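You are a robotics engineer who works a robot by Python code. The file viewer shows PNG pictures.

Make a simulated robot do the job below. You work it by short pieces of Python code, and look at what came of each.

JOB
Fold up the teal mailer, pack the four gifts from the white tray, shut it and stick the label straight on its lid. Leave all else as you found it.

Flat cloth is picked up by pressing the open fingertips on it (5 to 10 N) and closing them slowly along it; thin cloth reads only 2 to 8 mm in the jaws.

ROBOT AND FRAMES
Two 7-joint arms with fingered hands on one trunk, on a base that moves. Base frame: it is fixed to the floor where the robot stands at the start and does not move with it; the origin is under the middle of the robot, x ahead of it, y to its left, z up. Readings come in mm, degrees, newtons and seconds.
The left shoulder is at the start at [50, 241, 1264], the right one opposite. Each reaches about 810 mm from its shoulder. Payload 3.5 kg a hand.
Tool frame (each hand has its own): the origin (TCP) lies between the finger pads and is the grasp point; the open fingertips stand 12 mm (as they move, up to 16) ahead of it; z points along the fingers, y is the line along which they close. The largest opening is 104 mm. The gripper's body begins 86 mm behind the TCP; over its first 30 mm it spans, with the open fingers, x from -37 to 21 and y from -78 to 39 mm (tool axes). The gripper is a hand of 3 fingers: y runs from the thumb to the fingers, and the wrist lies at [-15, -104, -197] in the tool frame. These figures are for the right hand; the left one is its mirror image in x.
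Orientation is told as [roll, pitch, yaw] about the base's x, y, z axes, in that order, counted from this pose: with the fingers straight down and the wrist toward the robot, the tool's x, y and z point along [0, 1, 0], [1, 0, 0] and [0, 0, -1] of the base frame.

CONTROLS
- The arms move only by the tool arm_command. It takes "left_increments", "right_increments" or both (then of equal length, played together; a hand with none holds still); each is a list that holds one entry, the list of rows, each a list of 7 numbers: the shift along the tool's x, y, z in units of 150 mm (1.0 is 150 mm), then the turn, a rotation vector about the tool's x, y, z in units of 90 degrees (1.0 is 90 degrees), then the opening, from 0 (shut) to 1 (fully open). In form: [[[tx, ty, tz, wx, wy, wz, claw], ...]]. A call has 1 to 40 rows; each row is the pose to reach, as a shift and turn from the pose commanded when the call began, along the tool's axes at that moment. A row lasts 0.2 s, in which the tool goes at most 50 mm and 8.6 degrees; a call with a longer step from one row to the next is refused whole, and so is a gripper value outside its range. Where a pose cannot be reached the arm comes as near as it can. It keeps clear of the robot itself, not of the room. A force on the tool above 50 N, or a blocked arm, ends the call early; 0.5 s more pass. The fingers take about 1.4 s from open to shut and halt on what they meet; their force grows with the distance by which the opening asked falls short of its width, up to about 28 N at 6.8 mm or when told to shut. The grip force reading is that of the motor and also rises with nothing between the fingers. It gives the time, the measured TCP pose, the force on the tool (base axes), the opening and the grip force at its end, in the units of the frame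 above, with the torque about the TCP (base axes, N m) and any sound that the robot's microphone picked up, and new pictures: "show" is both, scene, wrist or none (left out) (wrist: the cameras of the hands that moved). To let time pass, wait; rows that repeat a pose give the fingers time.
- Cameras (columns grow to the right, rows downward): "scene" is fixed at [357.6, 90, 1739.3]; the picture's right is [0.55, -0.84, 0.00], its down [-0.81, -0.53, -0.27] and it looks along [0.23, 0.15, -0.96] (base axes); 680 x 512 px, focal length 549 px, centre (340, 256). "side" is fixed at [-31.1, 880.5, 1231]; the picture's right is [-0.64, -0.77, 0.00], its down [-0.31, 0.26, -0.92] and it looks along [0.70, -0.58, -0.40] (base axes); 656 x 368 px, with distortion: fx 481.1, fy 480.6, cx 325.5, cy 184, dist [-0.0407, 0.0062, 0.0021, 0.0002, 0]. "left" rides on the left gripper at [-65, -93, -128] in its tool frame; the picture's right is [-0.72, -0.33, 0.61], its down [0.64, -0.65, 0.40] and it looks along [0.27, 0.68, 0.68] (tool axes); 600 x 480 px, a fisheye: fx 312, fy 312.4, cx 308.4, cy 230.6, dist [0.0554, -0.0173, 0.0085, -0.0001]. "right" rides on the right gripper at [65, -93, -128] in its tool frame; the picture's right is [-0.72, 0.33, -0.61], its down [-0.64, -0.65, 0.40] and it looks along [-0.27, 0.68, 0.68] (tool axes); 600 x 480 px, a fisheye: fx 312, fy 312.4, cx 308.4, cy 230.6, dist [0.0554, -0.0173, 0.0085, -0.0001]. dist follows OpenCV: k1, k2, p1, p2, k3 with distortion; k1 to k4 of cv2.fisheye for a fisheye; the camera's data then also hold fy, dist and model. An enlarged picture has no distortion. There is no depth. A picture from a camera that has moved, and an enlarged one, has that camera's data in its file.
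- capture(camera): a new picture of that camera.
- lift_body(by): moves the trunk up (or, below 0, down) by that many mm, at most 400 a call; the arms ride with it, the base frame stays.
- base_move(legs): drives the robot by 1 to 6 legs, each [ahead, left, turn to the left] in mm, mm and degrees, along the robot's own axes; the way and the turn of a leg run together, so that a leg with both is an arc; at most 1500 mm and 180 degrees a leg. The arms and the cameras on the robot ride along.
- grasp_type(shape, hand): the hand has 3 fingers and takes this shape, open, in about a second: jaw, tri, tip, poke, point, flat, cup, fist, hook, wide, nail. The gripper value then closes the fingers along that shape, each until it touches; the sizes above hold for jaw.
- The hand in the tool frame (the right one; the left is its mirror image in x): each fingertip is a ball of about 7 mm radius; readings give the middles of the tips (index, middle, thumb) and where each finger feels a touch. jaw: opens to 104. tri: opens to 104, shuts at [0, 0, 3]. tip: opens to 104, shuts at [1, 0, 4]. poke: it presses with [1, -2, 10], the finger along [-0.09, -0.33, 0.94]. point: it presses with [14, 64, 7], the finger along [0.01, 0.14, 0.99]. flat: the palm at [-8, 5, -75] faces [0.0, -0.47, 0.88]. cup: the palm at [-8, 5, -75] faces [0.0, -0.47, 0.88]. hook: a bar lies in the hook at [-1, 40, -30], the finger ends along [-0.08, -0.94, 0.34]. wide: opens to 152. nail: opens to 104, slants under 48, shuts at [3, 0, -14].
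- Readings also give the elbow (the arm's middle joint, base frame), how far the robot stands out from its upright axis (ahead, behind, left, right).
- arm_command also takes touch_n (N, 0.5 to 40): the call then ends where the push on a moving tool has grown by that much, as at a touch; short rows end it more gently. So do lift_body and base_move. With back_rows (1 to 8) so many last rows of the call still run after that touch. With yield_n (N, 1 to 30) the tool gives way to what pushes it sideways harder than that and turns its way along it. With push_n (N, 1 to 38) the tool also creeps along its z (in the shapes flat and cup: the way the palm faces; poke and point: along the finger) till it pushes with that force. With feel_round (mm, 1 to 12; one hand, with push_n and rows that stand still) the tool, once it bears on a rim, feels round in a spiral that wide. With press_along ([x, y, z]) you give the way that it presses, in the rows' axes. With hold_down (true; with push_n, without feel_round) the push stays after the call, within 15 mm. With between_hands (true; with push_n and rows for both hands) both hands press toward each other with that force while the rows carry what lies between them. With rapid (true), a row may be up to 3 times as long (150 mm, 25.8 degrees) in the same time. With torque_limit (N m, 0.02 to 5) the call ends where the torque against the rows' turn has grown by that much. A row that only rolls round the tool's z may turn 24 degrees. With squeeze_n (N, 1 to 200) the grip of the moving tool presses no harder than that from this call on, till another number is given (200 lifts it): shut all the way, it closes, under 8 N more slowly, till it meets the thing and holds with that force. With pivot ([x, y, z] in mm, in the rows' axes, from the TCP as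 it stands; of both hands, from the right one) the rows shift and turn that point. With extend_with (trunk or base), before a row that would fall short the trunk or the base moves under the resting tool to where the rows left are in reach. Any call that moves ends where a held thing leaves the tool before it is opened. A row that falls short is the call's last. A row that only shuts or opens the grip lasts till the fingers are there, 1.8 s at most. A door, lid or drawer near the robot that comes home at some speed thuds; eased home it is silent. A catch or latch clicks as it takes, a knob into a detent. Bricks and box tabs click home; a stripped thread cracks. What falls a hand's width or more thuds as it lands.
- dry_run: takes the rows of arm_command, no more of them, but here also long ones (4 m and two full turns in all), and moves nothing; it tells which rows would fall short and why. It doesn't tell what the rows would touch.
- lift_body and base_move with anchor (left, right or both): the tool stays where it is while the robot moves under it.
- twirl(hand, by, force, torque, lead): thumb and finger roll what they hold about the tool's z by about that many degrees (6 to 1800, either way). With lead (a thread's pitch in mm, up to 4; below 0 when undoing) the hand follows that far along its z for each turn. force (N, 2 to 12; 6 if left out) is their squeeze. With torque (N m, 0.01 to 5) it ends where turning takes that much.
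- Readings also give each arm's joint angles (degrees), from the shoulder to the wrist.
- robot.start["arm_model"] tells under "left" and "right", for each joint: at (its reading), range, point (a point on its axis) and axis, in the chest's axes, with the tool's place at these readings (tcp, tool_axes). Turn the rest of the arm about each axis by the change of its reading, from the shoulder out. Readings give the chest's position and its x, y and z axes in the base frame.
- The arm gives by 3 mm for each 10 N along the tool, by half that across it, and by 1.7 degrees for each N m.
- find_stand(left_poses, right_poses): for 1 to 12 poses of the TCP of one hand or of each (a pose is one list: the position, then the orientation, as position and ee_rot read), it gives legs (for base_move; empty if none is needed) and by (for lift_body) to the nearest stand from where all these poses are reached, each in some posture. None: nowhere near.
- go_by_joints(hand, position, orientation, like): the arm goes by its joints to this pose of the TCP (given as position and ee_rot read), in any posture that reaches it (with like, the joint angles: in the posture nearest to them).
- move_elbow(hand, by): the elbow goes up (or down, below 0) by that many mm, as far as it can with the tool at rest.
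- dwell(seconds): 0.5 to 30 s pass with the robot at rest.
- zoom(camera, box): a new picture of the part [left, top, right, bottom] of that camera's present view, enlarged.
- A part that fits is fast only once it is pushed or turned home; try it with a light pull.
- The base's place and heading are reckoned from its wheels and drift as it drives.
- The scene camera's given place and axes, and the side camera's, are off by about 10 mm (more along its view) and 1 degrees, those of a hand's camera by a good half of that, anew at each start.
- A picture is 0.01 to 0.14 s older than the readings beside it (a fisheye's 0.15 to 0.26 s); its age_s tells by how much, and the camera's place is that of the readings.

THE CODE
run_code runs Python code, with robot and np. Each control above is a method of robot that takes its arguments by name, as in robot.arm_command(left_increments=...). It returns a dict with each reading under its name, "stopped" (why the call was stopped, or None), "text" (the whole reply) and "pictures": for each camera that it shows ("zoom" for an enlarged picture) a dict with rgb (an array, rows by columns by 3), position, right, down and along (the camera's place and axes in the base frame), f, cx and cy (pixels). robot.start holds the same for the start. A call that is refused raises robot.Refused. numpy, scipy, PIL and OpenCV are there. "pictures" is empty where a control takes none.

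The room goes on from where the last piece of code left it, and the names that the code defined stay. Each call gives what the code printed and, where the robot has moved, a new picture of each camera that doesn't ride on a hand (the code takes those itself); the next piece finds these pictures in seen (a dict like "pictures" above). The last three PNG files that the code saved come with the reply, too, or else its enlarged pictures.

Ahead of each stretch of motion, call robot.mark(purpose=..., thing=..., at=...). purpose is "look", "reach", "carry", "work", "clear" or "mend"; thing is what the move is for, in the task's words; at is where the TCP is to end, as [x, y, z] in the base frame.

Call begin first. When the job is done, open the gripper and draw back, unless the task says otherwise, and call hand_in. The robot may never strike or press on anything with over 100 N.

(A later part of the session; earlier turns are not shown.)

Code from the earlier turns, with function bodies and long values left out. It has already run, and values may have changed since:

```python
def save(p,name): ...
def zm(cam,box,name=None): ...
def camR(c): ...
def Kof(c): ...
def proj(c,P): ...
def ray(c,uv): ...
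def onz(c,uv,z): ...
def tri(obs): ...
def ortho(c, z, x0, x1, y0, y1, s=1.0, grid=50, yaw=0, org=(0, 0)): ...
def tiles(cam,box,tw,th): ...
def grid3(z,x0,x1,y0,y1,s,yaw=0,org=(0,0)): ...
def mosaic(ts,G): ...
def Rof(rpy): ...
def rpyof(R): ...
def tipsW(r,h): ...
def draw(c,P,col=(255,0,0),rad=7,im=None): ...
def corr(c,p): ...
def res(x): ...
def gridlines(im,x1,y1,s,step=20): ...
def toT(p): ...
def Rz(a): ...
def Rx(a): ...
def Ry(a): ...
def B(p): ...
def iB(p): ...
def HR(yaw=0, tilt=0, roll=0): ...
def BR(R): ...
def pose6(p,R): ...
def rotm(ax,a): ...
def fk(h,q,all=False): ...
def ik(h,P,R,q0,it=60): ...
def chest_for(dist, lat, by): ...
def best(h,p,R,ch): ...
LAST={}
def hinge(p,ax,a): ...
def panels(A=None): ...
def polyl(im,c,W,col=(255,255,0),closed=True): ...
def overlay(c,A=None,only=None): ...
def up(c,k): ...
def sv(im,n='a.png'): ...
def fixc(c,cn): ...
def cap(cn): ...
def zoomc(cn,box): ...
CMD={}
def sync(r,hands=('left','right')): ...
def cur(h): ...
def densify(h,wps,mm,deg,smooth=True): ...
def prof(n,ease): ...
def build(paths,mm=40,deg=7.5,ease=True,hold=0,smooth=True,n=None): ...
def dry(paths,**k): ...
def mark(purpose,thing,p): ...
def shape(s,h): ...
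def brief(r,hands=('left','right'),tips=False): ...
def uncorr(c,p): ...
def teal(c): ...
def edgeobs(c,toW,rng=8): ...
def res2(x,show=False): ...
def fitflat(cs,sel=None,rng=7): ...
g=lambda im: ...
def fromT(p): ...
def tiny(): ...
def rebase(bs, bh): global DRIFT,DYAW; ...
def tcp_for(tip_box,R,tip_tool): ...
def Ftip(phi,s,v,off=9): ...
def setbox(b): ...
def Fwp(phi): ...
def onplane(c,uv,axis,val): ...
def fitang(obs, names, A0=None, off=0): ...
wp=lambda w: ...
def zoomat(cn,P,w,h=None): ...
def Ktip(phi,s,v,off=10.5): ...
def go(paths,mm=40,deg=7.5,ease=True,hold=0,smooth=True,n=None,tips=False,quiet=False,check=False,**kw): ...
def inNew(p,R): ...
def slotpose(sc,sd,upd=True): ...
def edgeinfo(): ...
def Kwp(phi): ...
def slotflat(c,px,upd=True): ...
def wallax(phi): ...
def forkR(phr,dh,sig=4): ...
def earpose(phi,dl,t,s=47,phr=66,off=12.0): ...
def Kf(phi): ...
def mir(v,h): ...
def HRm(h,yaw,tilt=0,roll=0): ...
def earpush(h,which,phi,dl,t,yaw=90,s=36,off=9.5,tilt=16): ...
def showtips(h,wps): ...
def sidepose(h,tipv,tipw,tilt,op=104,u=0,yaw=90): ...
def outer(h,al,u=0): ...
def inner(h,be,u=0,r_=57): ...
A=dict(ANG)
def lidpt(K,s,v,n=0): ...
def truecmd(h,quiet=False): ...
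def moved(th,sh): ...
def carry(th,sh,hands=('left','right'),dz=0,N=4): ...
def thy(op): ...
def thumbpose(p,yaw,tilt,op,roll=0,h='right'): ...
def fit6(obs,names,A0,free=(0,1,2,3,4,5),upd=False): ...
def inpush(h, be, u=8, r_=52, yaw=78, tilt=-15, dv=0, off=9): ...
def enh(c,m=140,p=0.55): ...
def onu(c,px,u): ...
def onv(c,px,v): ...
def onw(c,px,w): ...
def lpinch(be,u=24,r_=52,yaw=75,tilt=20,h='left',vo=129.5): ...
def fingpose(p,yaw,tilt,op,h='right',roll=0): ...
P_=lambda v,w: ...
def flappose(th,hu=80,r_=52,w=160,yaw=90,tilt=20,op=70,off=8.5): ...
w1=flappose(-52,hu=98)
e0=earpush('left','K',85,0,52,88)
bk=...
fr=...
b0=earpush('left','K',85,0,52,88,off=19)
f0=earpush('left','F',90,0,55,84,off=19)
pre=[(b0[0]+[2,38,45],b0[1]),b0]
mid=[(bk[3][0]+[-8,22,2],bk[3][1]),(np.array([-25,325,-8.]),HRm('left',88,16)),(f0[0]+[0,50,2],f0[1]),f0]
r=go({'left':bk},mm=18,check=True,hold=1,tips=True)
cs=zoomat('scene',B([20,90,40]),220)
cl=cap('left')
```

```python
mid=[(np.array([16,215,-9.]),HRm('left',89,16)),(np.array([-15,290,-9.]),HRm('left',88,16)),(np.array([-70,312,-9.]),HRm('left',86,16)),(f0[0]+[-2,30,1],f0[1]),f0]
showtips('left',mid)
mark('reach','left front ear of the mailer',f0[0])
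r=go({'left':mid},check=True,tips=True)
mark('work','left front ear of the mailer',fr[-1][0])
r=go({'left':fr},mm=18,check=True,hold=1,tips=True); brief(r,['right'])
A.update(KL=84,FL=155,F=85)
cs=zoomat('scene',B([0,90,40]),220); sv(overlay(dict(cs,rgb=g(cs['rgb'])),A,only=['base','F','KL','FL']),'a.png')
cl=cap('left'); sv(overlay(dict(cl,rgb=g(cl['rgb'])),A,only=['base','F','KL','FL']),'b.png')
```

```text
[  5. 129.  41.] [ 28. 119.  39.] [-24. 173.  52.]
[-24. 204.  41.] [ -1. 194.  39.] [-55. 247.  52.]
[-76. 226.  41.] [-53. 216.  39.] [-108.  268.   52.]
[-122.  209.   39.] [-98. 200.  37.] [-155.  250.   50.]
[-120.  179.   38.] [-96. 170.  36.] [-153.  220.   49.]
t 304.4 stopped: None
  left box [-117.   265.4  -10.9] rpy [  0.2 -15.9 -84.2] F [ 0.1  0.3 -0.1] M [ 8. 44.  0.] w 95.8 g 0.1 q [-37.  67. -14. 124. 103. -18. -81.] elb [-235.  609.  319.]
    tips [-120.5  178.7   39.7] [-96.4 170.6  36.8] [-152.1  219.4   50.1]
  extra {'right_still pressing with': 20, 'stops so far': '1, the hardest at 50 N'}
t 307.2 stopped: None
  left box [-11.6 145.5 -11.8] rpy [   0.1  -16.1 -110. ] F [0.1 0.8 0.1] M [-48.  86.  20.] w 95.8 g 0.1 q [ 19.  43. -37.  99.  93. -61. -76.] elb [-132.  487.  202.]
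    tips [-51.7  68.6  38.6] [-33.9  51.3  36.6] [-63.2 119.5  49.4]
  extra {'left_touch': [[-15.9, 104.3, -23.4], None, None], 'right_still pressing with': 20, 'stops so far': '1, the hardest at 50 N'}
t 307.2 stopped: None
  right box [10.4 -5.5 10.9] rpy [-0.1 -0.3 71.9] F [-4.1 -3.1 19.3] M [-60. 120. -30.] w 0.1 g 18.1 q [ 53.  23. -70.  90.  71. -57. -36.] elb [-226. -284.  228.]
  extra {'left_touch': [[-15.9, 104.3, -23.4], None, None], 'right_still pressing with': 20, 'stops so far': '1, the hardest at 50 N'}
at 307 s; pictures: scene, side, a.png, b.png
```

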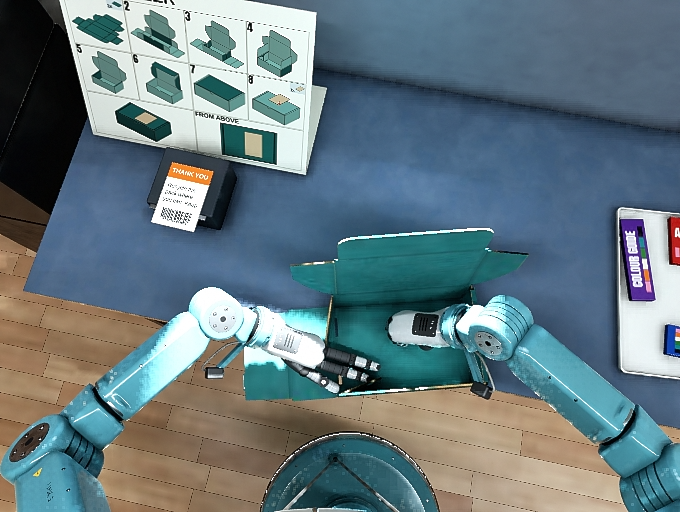

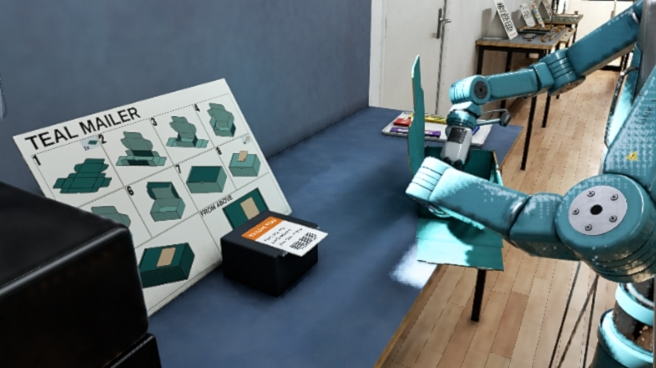

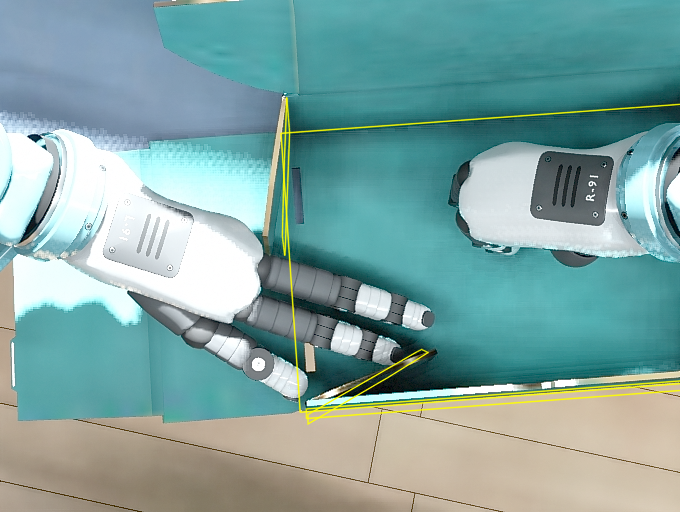

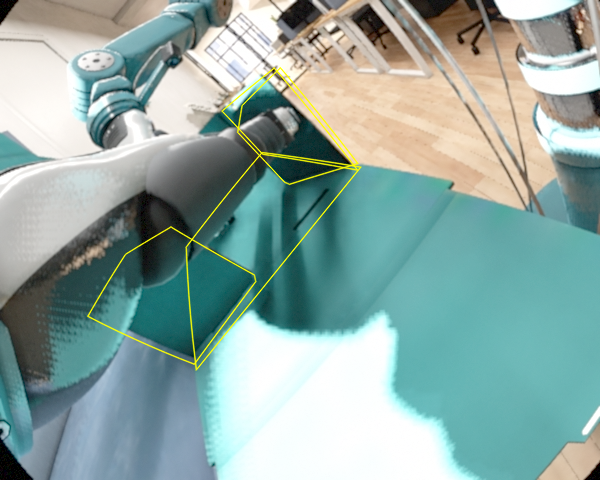

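```python
out=[(np.array([0,200,-9.]),HRm('left',103,16)),(np.array([-5,290,-2.]),HRm('left',94,18)),(np.array([-15,392,22.]),HRm('left',90,27))]
showtips('left',out)
w0=[sidepose('left',297,5,38,u=-5),sidepose('left',291,-32,40,u=-5),outer('left',0,-5)]
mark('reach','left side wall of the mailer',w0[-1][0])
r=go({'left':out},check=True); r=shape('jaw','left')
A.update(KL=78,FL=86,F=91,K=85)
cs=zoomat('scene',B([0,140,40]),220); sv(overlay(dict(cs,rgb=g(cs['rgb'])),A,only=['base','F','KL','FL','SL','IL']),'a.png')
cl=cap('left'); sv(overlay(dict(cl,rgb=g(cl['rgb'])),A,only=['base','F','KL','FL','SL','IL']),'b.png')
dry({'left':w0+[outer('left',a,-3) for a in (15,30,45,60,75,90)]})
```

```text
[-31. 119.  41.] [-12. 103.  39.] [-49. 169.  52.]
[-23. 207.  51.] [ -1. 195.  49.] [-49. 254.  60.]
[-27. 318.  87.] [ -4. 306.  87.] [-56. 363.  90.]
t 309.3 stopped: None
  left box [-13.9 390.8  20.6] rpy [  0.2 -27.3 -90.2] F [-0.5  0.   0.3] M [-20. -10. -10.] w 95.8 g 0.1 q [ -30.   63.    7.   89.  138.  -67. -114.] elb [-230.  603.  299.]
  extra {'right_still pressing with': 20, 'stops so far': '1, the hardest at 50 N'}
t 310.2 stopped: None
  left box [-13.8 390.5  20.2] rpy [  0.2 -27.  -90.2] F [0.2 1.2 0.2] M [28.  4. 10.] w 96.4 g 0.0 q [ -29.   63.    7.   89.  138.  -67. -114.] elb [-229.  603.  297.]
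  extra {'right_still pressing with': 20, 'stops so far': '1, the hardest at 50 N'}
[[-6.5, 60.8, 1.7], [11.2, 62.3, 3.7], [-10.1, -52.4, 3.9]]
11 rows: every row is in reach
left fingertips at the last pose, as now bent (base frame): [[417.0, 150.0, 922.0], [431.0, 159.0, 921.0], [360.0, 236.0, 863.0]]
at 312 s; pictures: scene, side, a.png, b.png
```

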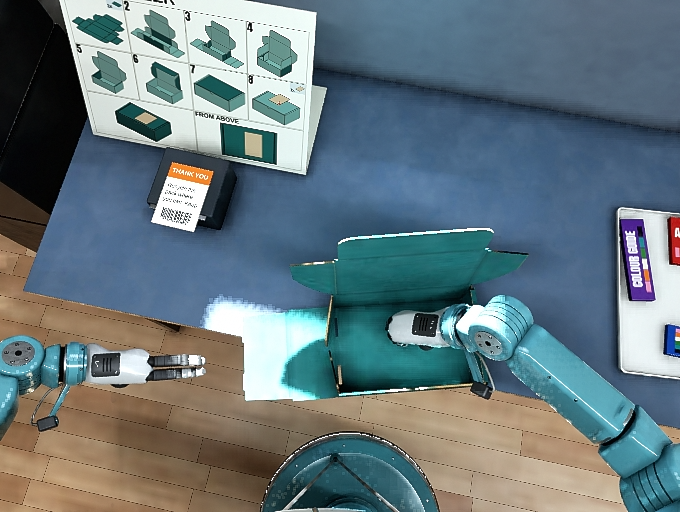

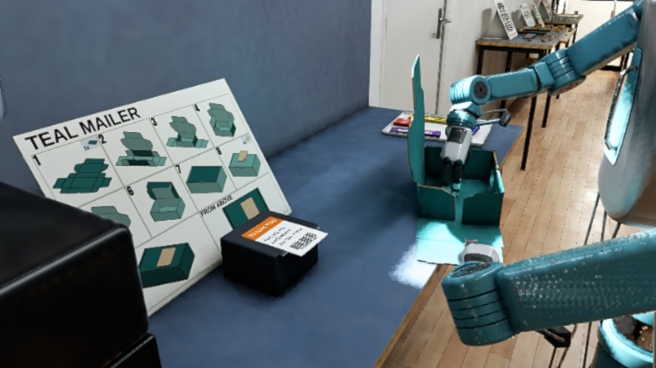

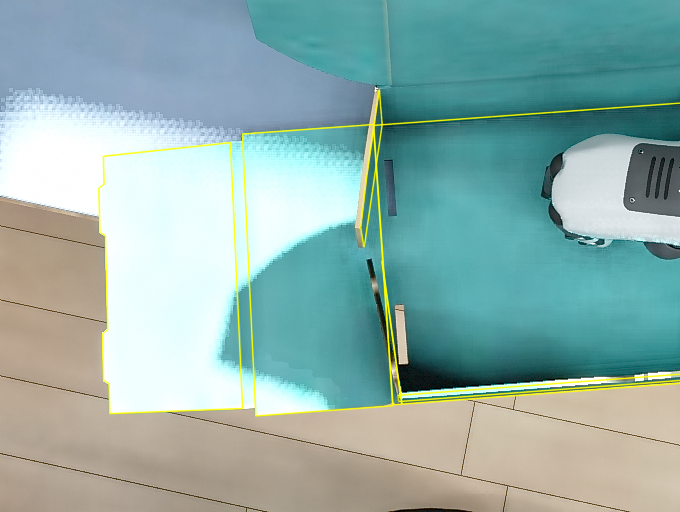

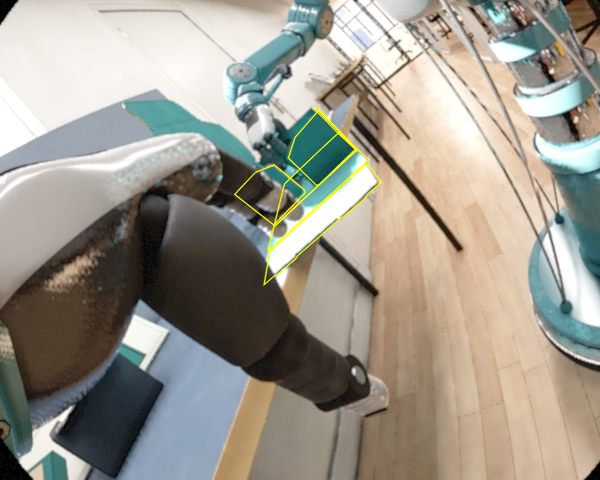

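```python
r=go({'left':w0},mm=35,check=True,tips=True)
w1=[outer('left',a,-3) for a in (15,30,45,60,75,90)]
mark('work','left side wall of the mailer',w1[-1][0])
r=go({'left':w1},mm=22,check=True,tips=True); brief(r,['right'])
A.update(SL=85,AL=9,KL=87,FL=88)
cs=zoomat('scene',B([0,120,60]),160,150); sv(overlay(dict(cs,rgb=g(cs['rgb'])),A,only=['base','F','SL','IL']),'a.png')
cr=cap('right'); sv(g(cr['rgb']),'b.png'); 
cl=cap('left'); sv(overlay(dict(cl,rgb=g(cl['rgb'])),A,only=['base','F','SL','IL']),'c.png')
```

```text
t 315.3 stopped: None
  left box [ -8.3 308.2 -66.1] rpy [ -0.1 -39.8 -90.1] F [ 0.8  0.5 -0.8] M [ 20.  10. -30.] w 94.5 g 0.1 q [  -2.   42.  -13.   64.  133.  -77. -125.] elb [-202.  515.  197.]
    tips [-13.9 260.7 -30.4] [  2.6 260.3 -31.2] [  -7.7  353.8 -105.3]
  extra {'right_still pressing with': 20, 'stops so far': '1, the hardest at 50 N'}
t 318.5 stopped: None
  left box [ -5.4 181.4 109.5] rpy [  0.1 -30.3 -90.2] F [0.4 0.6 0.6] M [-36.   2. -10.] w 94.7 g 0.1 q [  1.  65. -22. 121. 118. -36. -74.] elb [-161.  580.  290.]
    tips [-11.5 130.  136.4] [  5.  128.9 136.5] [ -4.7 232.9  78.4]
  extra {'left_touch': [None, [9.4, 65.1, 8.1], None], 'right_still pressing with': 20, 'stops so far': '1, the hardest at 50 N'}
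t 318.5 stopped: None
  right box [10.6 -5.3 10.9] rpy [-0.2 -0.4 71.9] F [-2.1 -3.  18.7] M [-32.  74.   0.] w 0.1 g 18.0 q [ 53.  23. -70.  90.  71. -57. -36.] elb [-225. -281.  230.]
  extra {'left_touch': [None, [9.4, 65.1, 8.1], None], 'right_still pressing with': 20, 'stops so far': '1, the hardest at 50 N'}
at 320 s; pictures: scene, side, a.png, b.png, c.png
```

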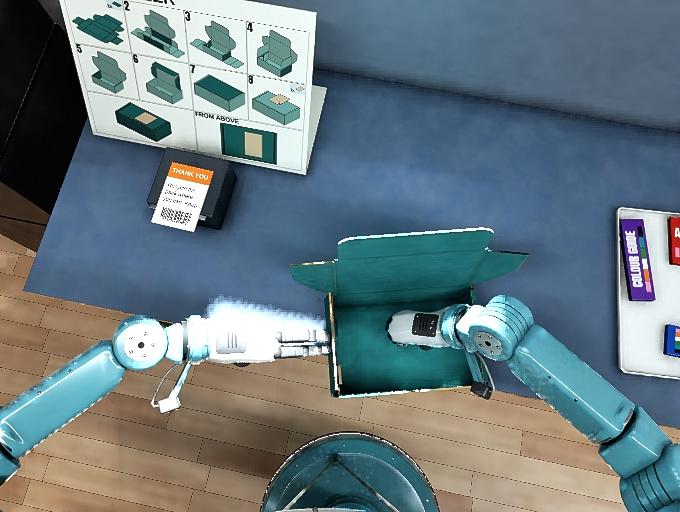

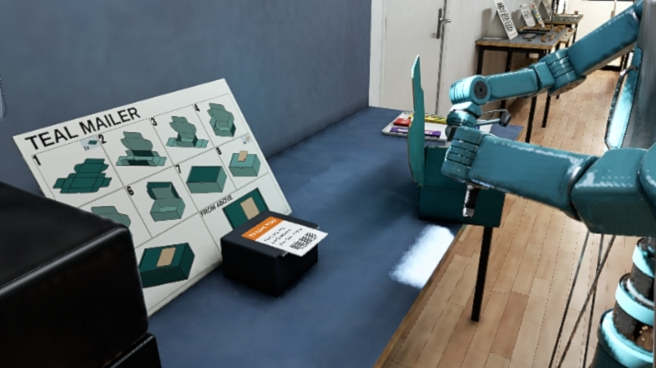

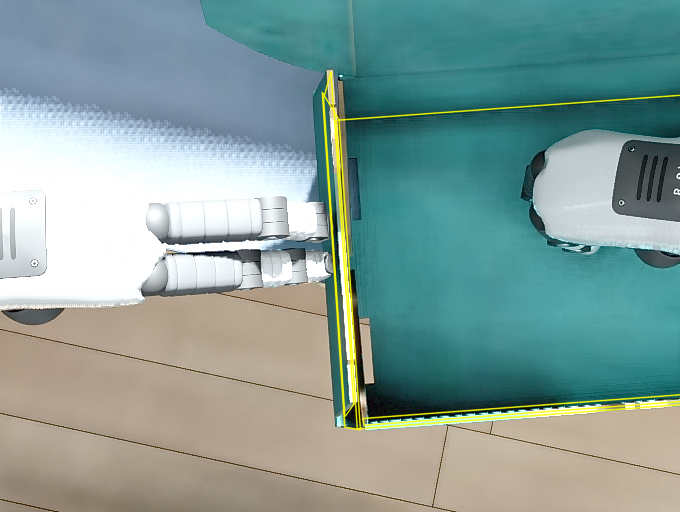

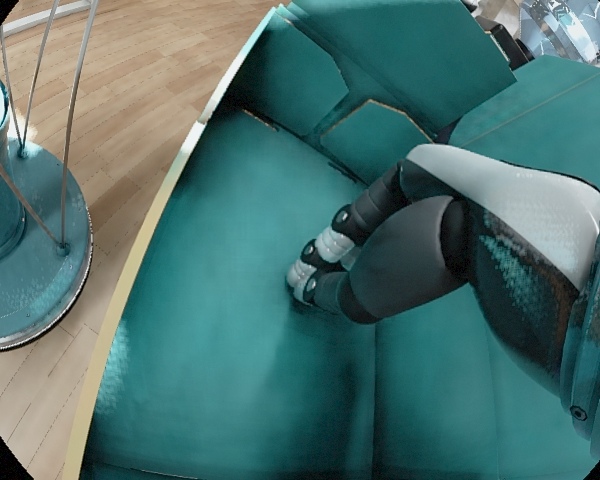

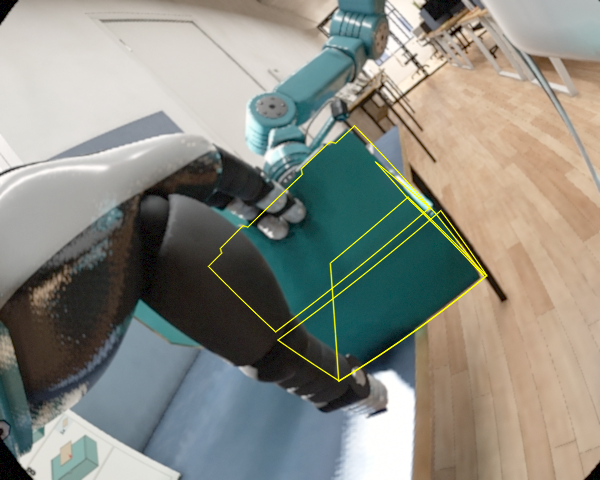

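```python
CMD['right']=truecmd('right'); pr,Rr=cur('right')
mark('reach','base of the mailer, to hold it',[6,-24,11])
r=go({'right':[(np.array([10,-6,17.]),Rr),(np.array([6,-24,17.]),Rr),(np.array([6,-24,13.]),Rr)]},n=4,ease=False,quiet=True)
r=go({'right':[(None,None,None)]},n=4,ease=False,push_n=18,hold_down=True,tips=True)
w2=[inner('left',b,-3) for b in (20,45,70,85,100,115,135)]
mark('work','left side wall of the mailer',w2[-1][0])
r=go({'left':w2[:5]},mm=14,deg=5,check=True,tips=True,squeeze_n=15); brief(r,['right'])
cs=zoomat('scene',B([0,80,60]),200,170); sv(g(cs['rgb']),'a.png')
cr=cap('right'); sv(g(cr['rgb']),'b.png'); 
cl=cap('left'); sv(g(cl['rgb']),'c.png')
```

```text
right 8 res 0.4 true cmd [ 8.8 -8.2  0.7] [ 0.  -0.1 72. ]
t 324.6 stopped: None
  right box [  7.2 -24.1  11.1] rpy [ 0.  -0.3 72. ] F [-5.8 -3.8 21.2] M [-46. 122. -10.] w 0.1 g 17.8 q [ 52.  25. -69.  90.  72. -58. -38.] elb [-235. -293.  233.]
    tips [  1.1 -21.4   8.8] [ 17.7 -26.2   8.6] [  7.4 -27.5   9.2]
  extra {'left_mean force': [-0.26, 0.03, 0.07], 'right_mean force': [-1.58, -3.8, 13.29], 'right_still pressing with': 18, 'stops so far': '1, the hardest at 50 N'}
t 327.1 stopped: None
  left box [-7.1 93.3 78.8] rpy [  0.3  -6.1 -90.1] F [-0.2  4.   4.7] M [14.  2. 10.] w 74.7 g 5.3 q [ 34.  45. -49. 122.  62. -59. -18.] elb [-87. 481. 230.]
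    tips [-13.1  55.2  79.2] [ 3.8 54.  78.7] [ -7.  144.9  70.2]
  extra {'left_touch': [None, None, [-2.3, -37.5, -45.6]], 'right_still pressing with': 18, 'stops so far': '1, the hardest at 50 N'}
t 327.1 stopped: None
  right box [  7.2 -24.   11.1] rpy [-0.  -0.2 72. ] F [-4.8 -3.8 17.1] M [-72. 104.  30.] w 0.1 g 18.5 q [ 52.  25. -70.  90.  72. -58. -38.] elb [-235. -293.  233.]
  extra {'left_touch': [None, None, [-2.3, -37.5, -45.6]], 'right_still pressing with': 18, 'stops so far': '1, the hardest at 50 N'}
at 328 s; pictures: scene, side, a.png, b.png, c.png
```

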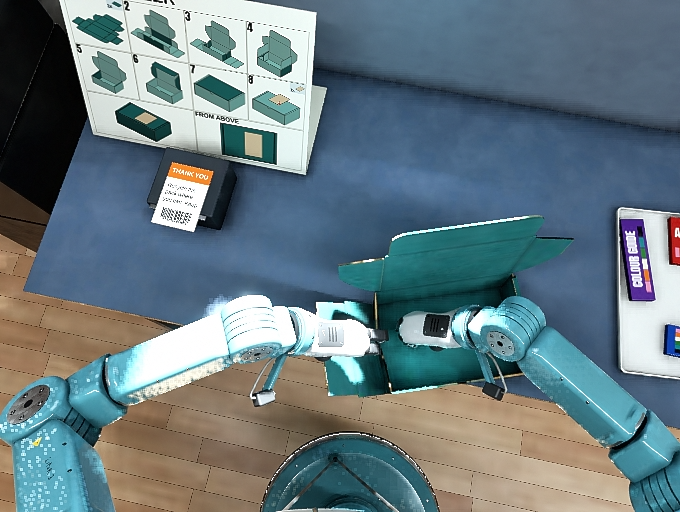

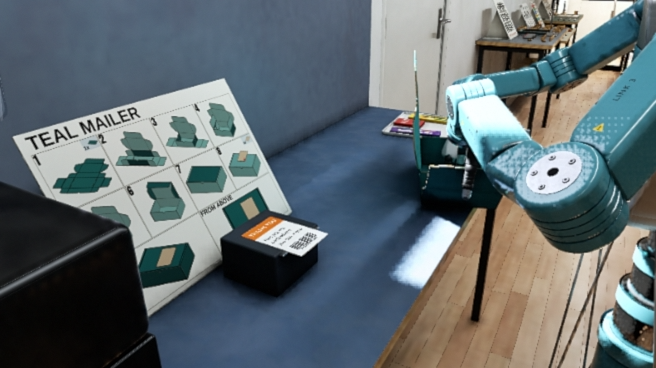

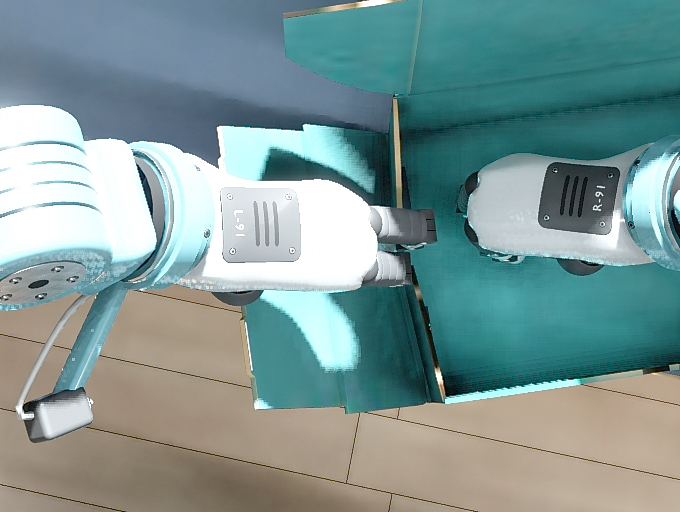

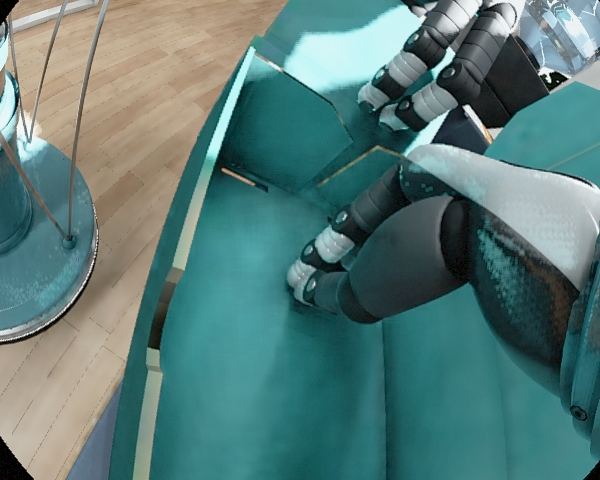

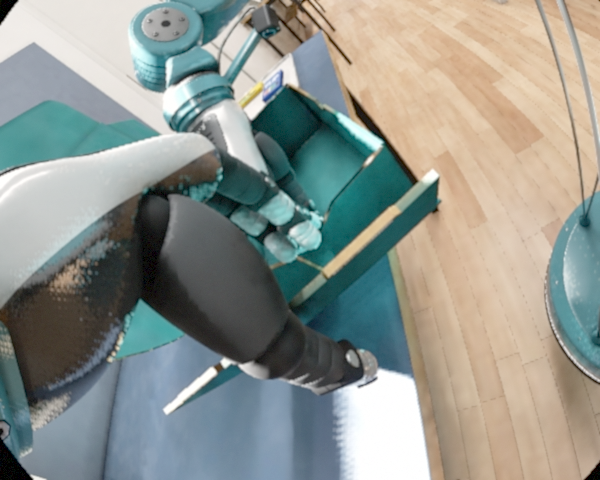

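```python
z1=zoomat('scene',B([10,-175,60]),170,170); sv(g(z1['rgb']),'a.png')
obs=[(cs,(444,399),'F',(-151.5,115.5)),(cs,(395,96),'K',(151.5,115.5)),(cs,(256,407),'IL',(-71,273.5)),(cs,(221,127),'IL',(71,273.5)),(cs,(347,412),'SL',(-78,194)),(cs,(304,125),'SL',(78,194))]
y,F_=fit6(obs,['K','SL','AL'],dict(A,SL=56,AL=3),free=(0,1,5),upd=True); A.update(F_); edgeinfo()
c=zoomat('scene',B([10,20,60]),330); sv(overlay(dict(c,rgb=g(c['rgb'])),A),'b.png')
brief(LAST['r'],tips=True)
```

```text
d [  7.6 -77.1   0.    0.    0.    3.7] {'K': 84.6, 'SL': 51.0, 'AL': 4.4} res max 1.3 rms 0.56
{'o': array([557.5,  -4.3, 783. ]), 'yaw': np.float64(40.72546814398093)} rel table 19.5 edge u at v=273,0,-273 [24.5, -72.3, -169.2]
t 327.1 stopped: None
  left box [ -3.7 171.   78.8] rpy [  0.3  -6.1 -93.7] F [0.1 4.  4.7] M [14.  1. 10.] w 74.7 g 5.3 q [ 34.  45. -49. 122.  62. -59. -18.] elb [-59. 563. 230.]
    tips [-12.2 133.4  79.2] [  4.6 131.1  78.7] [ -0.4 222.5  70.2]
  right box [ 3.  53.  11.1] rpy [ 0.  -0.2 68.4] F [-5.  -3.5 17.1] M [-65. 109.  30.] w 0.1 g 18.5 q [ 52.  25. -70.  90.  72. -58. -38.] elb [-256. -200.  233.]
    tips [-2.8 56.1  8.8] [13.4 50.2  8.6] [ 3.1 49.6  9.2]
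  extra {'left_touch': [None, None, [-2.3, -37.5, -45.6]], 'right_still pressing with': 18, 'stops so far': '1, the hardest at 50 N'}
at 331 s; pictures: a.png, b.png
```

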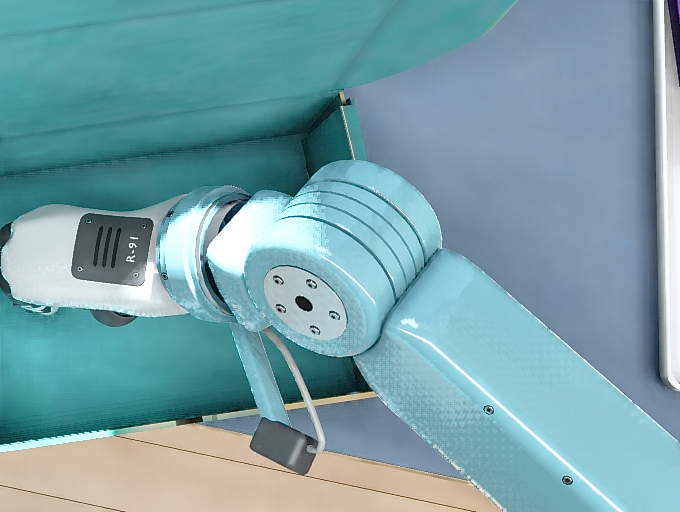

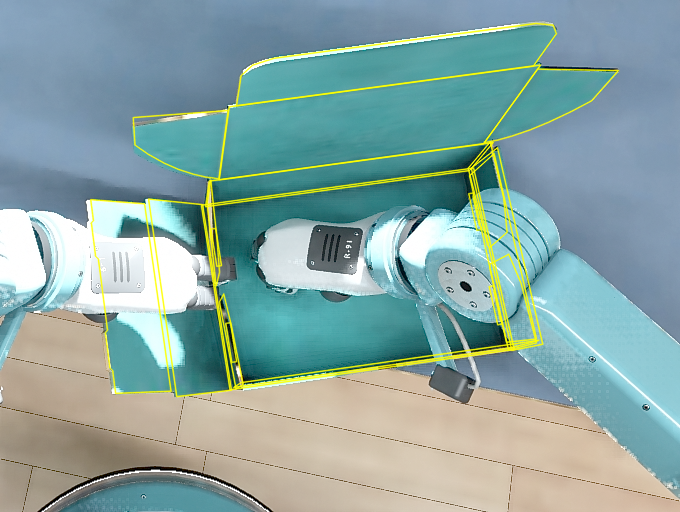

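```python
pl,Rl=cur('left')
mark('mend','left side wall of the mailer',outer('left',46,-3)[0])
r=go({'left':[(pl+[0,7,25],Rl,84),(pl+[0,14,78],HRm('left',92,12),96)]},check=True)
CMD['right']=truecmd('right'); pr,Rr=cur('right'); Rh=HR(70,0)
r=go({'left':[sidepose('left',200,168,22,u=-3),sidepose('left',243,145,32,u=-3),sidepose('left',245,108,38,u=-3),outer('left',45,-3)],
      'right':[(np.array([3,52,22.]),Rr),(np.array([5,-22,22.]),Rh),(np.array([5,-24,14.]),Rh)]},check=True,tips=True)
r=go({'right':[(None,None,None)]},n=4,ease=False,push_n=18,hold_down=True,tips=True)
c=zoomat('scene',B([10,50,60]),300); sv(overlay(dict(c,rgb=g(c['rgb'])),A,only=['base','F','K','SL','IL']),'a.png')
cl=cap('left'); sv(overlay(dict(cl,rgb=g(cl['rgb'])),A,only=['base','F','SL','IL']),'b.png')
```

```text
t 332.8 stopped: None
  left box [ -2.3 184.7 154.5] rpy [  0.  -11.9 -92. ] F [0.2 0.4 0.9] M [-36.   4.   0.] w 95.3 g 0.2 q [ 35.  52. -41. 131.  71. -59. -13.] elb [-50. 591. 261.]
  extra {'right_still pressing with': 18, 'stops so far': '1, the hardest at 50 N'}
right 8 res 0.5 true cmd [ 2.  53.1  1.9] [ 0.1 -0.1 68.4]
t 335.4 stopped: None
  left box [ -5.5 276.8  55.5] rpy [  0.1 -38.1 -90. ] F [0.6 0.2 0.6] M [-28.  -2. -30.] w 103.0 g 0.0 q [ -11.   58.  -18.  110.  135.  -39. -102.] elb [-175.  666.  256.]
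    tips [-11.1 230.6  89.2] [  5.4 228.1  88.4] [ -5.5 322.3  17.8]
  right box [  6.4 -25.6  13.7] rpy [-0.1 -0.2 69.9] F [ 0.2 -0.4 -0.8] M [-20. -23.   0.] w 0.1 g 18.2 q [ 53.  32. -65.  86.  83. -61. -52.] elb [-275. -230.  248.]
    tips [  0.4 -21.3   9.6] [ 16.8 -28.1  11.2] [  6.4 -28.4  11.5]
  extra {'stops so far': '1, the hardest at 50 N'}
t 336.5 stopped: None
  right box [  6.  -25.2  11.2] rpy [-0.3 -0.5 69.8] F [-2.6 -1.5 18. ] M [-65. 109.  10.] w 0.1 g 18.2 q [ 52.  32. -65.  86.  83. -60. -53.] elb [-276. -224.  244.]
    tips [ -0.4 -21.6   8.3] [ 16.5 -27.8   8.8] [  6.  -28.1   9. ]
  extra {'left_mean force': [-0.02, 0.08, 0.08], 'right_mean force': [-1.53, -3.25, 13.35], 'right_still pressing with': 18, 'stops so far': '1, the hardest at 50 N'}
at 337 s; pictures: scene, side, a.png, b.png
```

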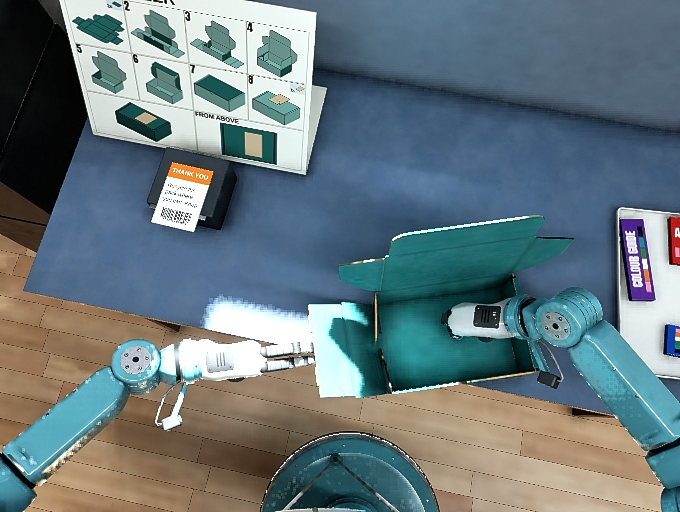

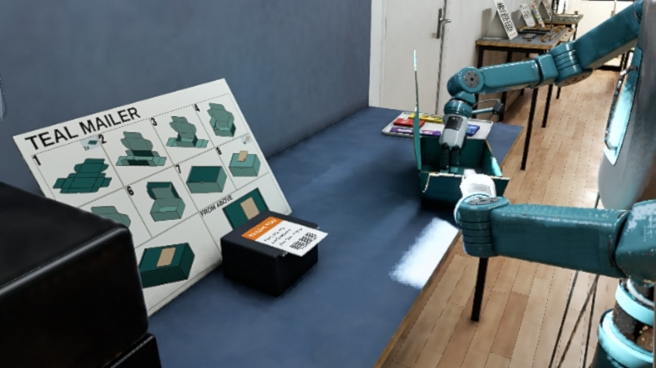

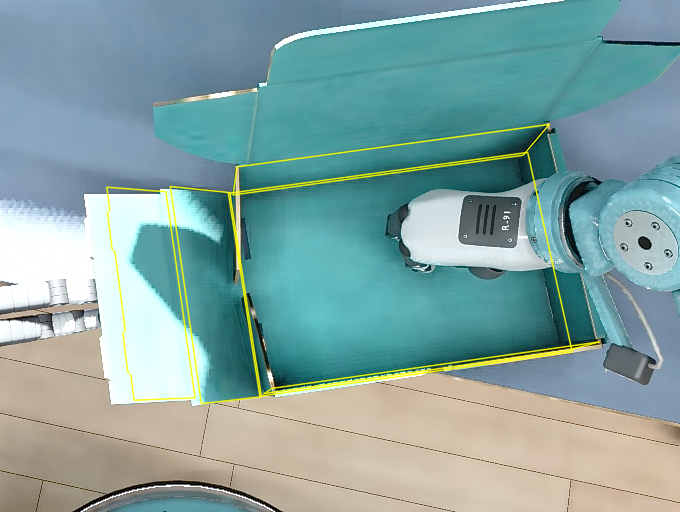

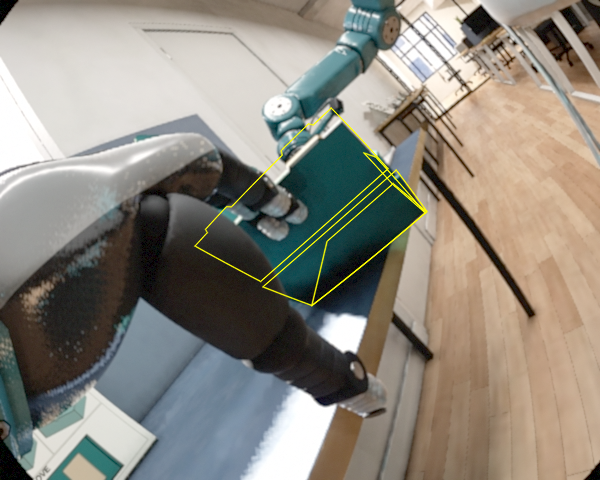

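```python
w1=[outer('left',a,-3) for a in (60,75,90)]+[inner('left',b,-3) for b in (20,45,70,85,100,115)]
mark('work','left side wall of the mailer',w1[-1][0])
r=go({'left':w1},mm=15,deg=5,check=True,hold=1,tips=True,squeeze_n=15); brief(r,['right'])
cs=zoomat('scene',B([0,80,60]),200,170); sv(g(cs['rgb']),'a.png')
cr=cap('right'); sv(g(cr['rgb']),'b.png'); 
cl=cap('left'); sv(g(cl['rgb']),'c.png')
```

```text
t 340.8 stopped: None
  left box [-5.8 95.7 65.9] rpy [  0.2   0.2 -89.8] F [0.4 3.8 3.6] M [-48. -25.   0.] w 45.5 g 3.1 q [ 47.  30. -63. 113.  50. -65.  -2.] elb [-19. 475. 224.]
    tips [-11.5  66.7  61.3] [ 5.5 65.9 63. ] [ -5.8 125.1  62.9]
  extra {'left_touch': [None, [10.2, 27.9, 10.9], [0.0, -23.3, 3.3]], 'right_still pressing with': 18, 'stops so far': '1, the hardest at 50 N'}
t 340.8 stopped: None
  right box [  6.1 -25.2  11.1] rpy [-0.4 -0.4 69.8] F [-1.5 -2.1 18.4] M [  5. 128.   0.] w 0.1 g 17.7 q [ 52.  32. -65.  86.  83. -60. -53.] elb [-276. -224.  244.]
  extra {'left_touch': [None, [10.2, 27.9, 10.9], [0.0, -23.3, 3.3]], 'right_still pressing with': 18, 'stops so far': '1, the hardest at 50 N'}
at 341 s; pictures: scene, side, a.png, b.png, c.png
```

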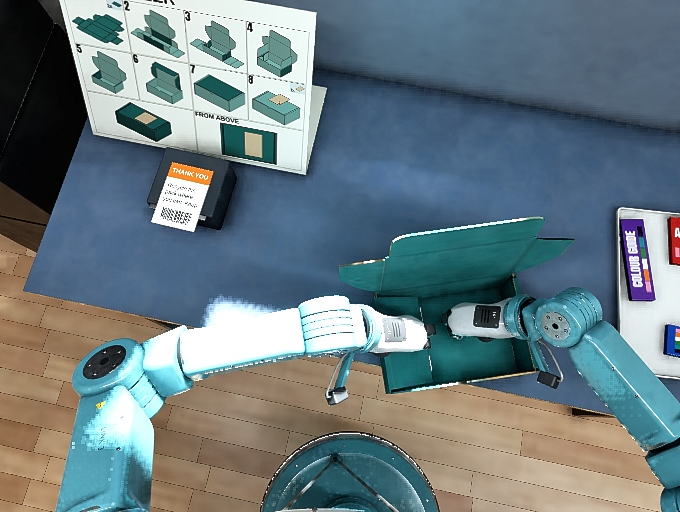

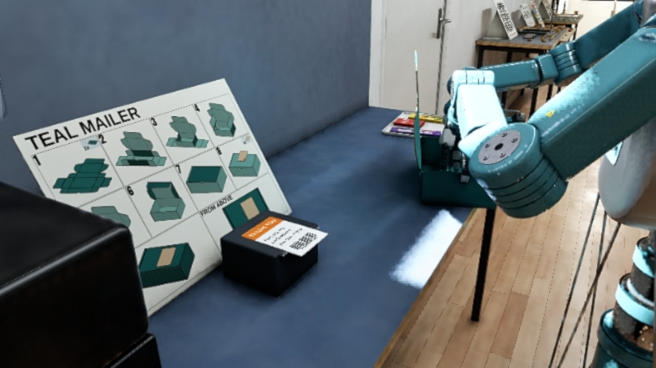

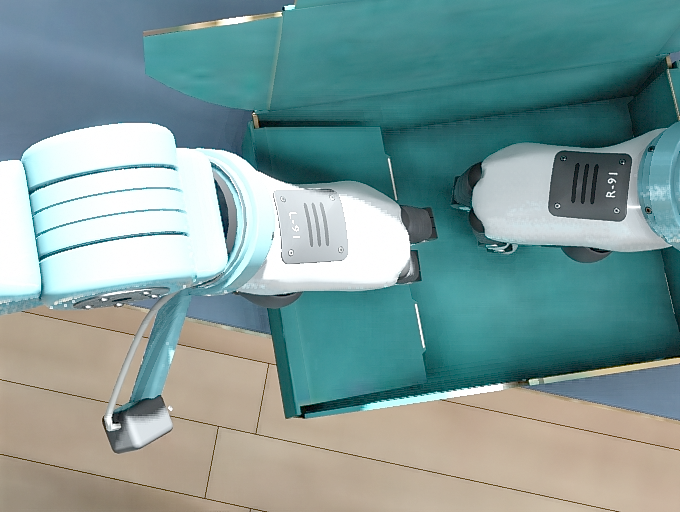

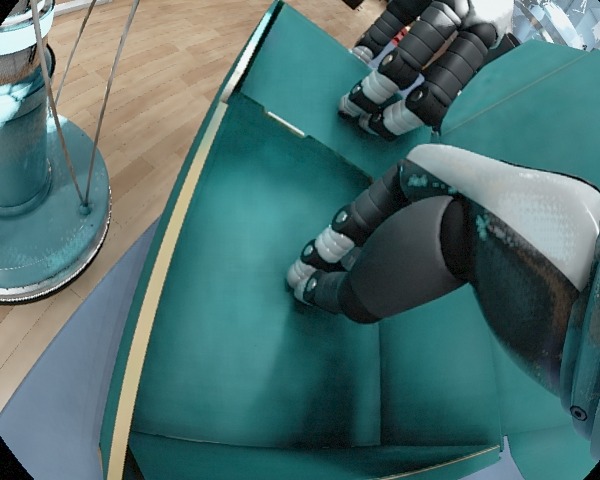

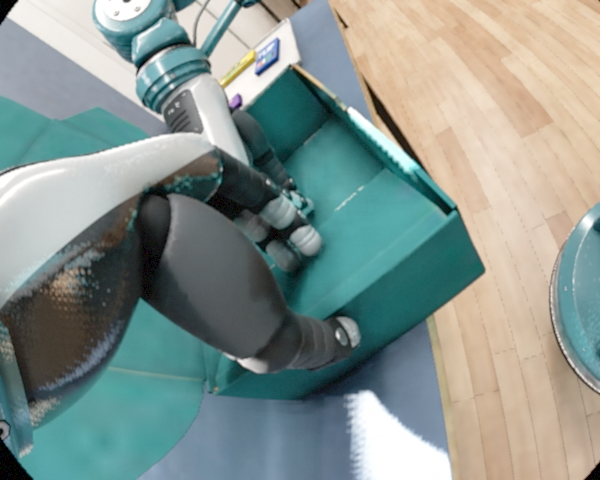

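```python
def inner2(be,u,dv=-1.5):
    p,R,op=inner('left',be,u); return (p+[0,dv,0],R,op)
w3=[inner2(135,-12),inner2(155,-21),inner2(170,-26),inner2(180,-27)]
print([(w[0].round(),round(w[2])) for w in w3])
mark('work','left side wall of the mailer',w3[-1][0])
r=go({'left':w3},mm=9,deg=4,check=True,hold=1,tips=True,squeeze_n=15)
r=go({'left':[(None,None,0)]},n=1,ease=False,hold=2,tips=True); brief(r,['right'])
cs=zoomat('scene',B([0,90,60]),170,150); sv(g(cs['rgb']),'a.png')
cr=zoomat('right',B([-10,112,25]),200,200); sv(enh(cr,170),'b.png'); 
cl=cap('left'); sv(g(cl['rgb']),'c.png')
```

```text
[(array([-15.,  96.,  48.]), 46), (array([-24., 103.,  36.]), 32), (array([-29., 110.,  30.]), 20), (array([-30., 114.,  28.]), 11)]
t 342.6 stopped: stopped in row 7 (left hand): the held thing left the tool; the commanded pose is now the measured one
  left box [-28.4 107.7  32.1] rpy [  0.2   0.1 -89.9] F [-0.5 -1.5  0.8] M [-39.  47.  10.] w 34.1 g 6.6 q [ 41.  32. -65. 114.  45. -61.  -1.] elb [-38. 488. 210.]
    tips [-34.2  83.5  27.6] [-17.   82.2  29.1] [-29.  128.2  29.2]
  extra {'left_touch': [[-5.7, 18.7, 6.1], [11.2, 20.0, 7.1], [-0.8, -13.9, 2.2]], 'right_still pressing with': 18, 'stops so far': '1, the hardest at 50 N', 'stopped in row 7 (left hand)': 'the held thing left the tool; the commanded pose is now the measured one'}
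t 343.8 stopped: None
  left box [-27.5 109.8  32.6] rpy [  0.3   0.2 -89.9] F [-1.1  5.2  0.9] M [  9. -21. -20.] w 24.2 g 15.2 q [ 41.  32. -65. 114.  45. -61.  -1.] elb [-37. 492. 210.]
    tips [-32.8  92.8  29.4] [-16.3  92.1  29.2] [-28.1 125.9  31. ]
  extra {'left_mean force': [-1.57, 1.0, 0.07], 'left_touch': [[-5.5, 12.1, 4.0], [11.7, 11.6, 3.9], [-1.4, -10.3, 1.6]], 'right_mean force': [-0.44, -3.31, 17.0], 'right_still pressing with': 18, 'stops so far': '1, the hardest at 50 N'}
t 343.8 stopped: None
  right box [  6.2 -25.1  11.1] rpy [-0.4 -0.4 69.8] F [-2.9 -2.4 16.3] M [-29. 104. -40.] w 0.1 g 17.9 q [ 52.  32. -65.  86.  83. -60. -53.] elb [-276. -224.  244.]
  extra {'left_mean force': [-1.57, 1.0, 0.07], 'left_touch': [[-5.5, 12.1, 4.0], [11.7, 11.6, 3.9], [-1.4, -10.3, 1.6]], 'right_mean force': [-0.44, -3.31, 17.0], 'right_still pressing with': 18, 'stops so far': '1, the hardest at 50 N'}
at 344 s; pictures: scene, side, a.png, b.png, c.png
```

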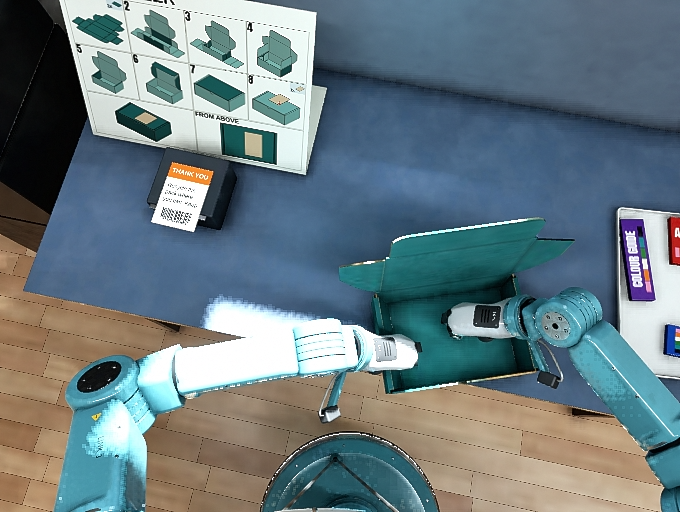

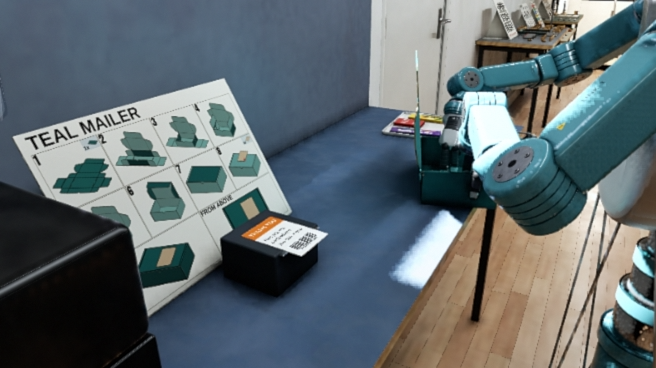

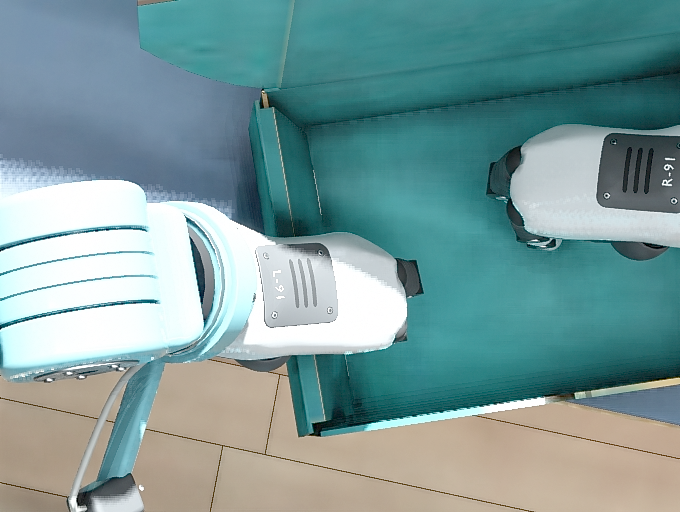

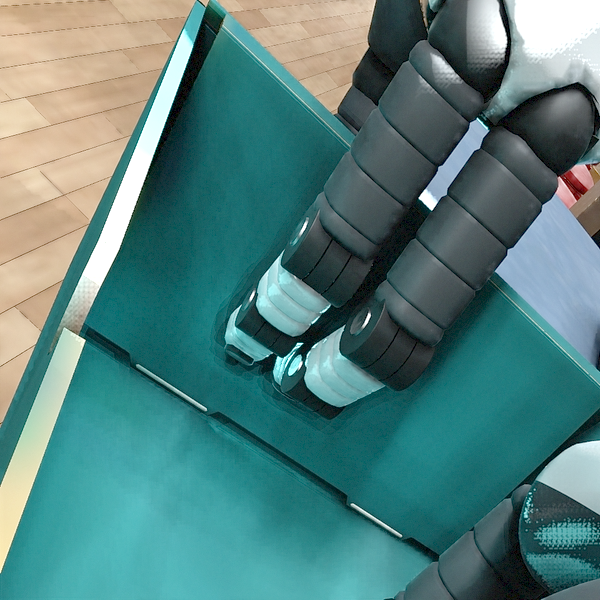

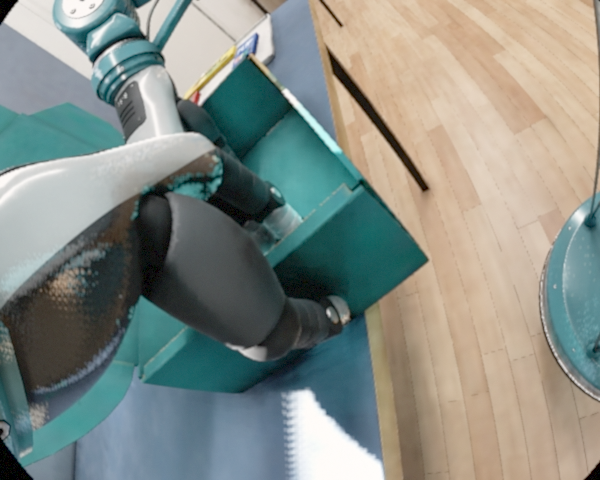

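```python
z1=zoomat('right',B([-40,98,2]),60,60); sv(enh(z1,170),'a.png')
z2=zoomat('right',B([-72,113,72]),60,60); sv(enh(z2,170),'b.png')
z3=zoomat('left',B([-74,116,74]),70,70); sv(enh(z3,170),'c.png')
```

```text
at 344 s; pictures: a.png, b.png, c.png
```

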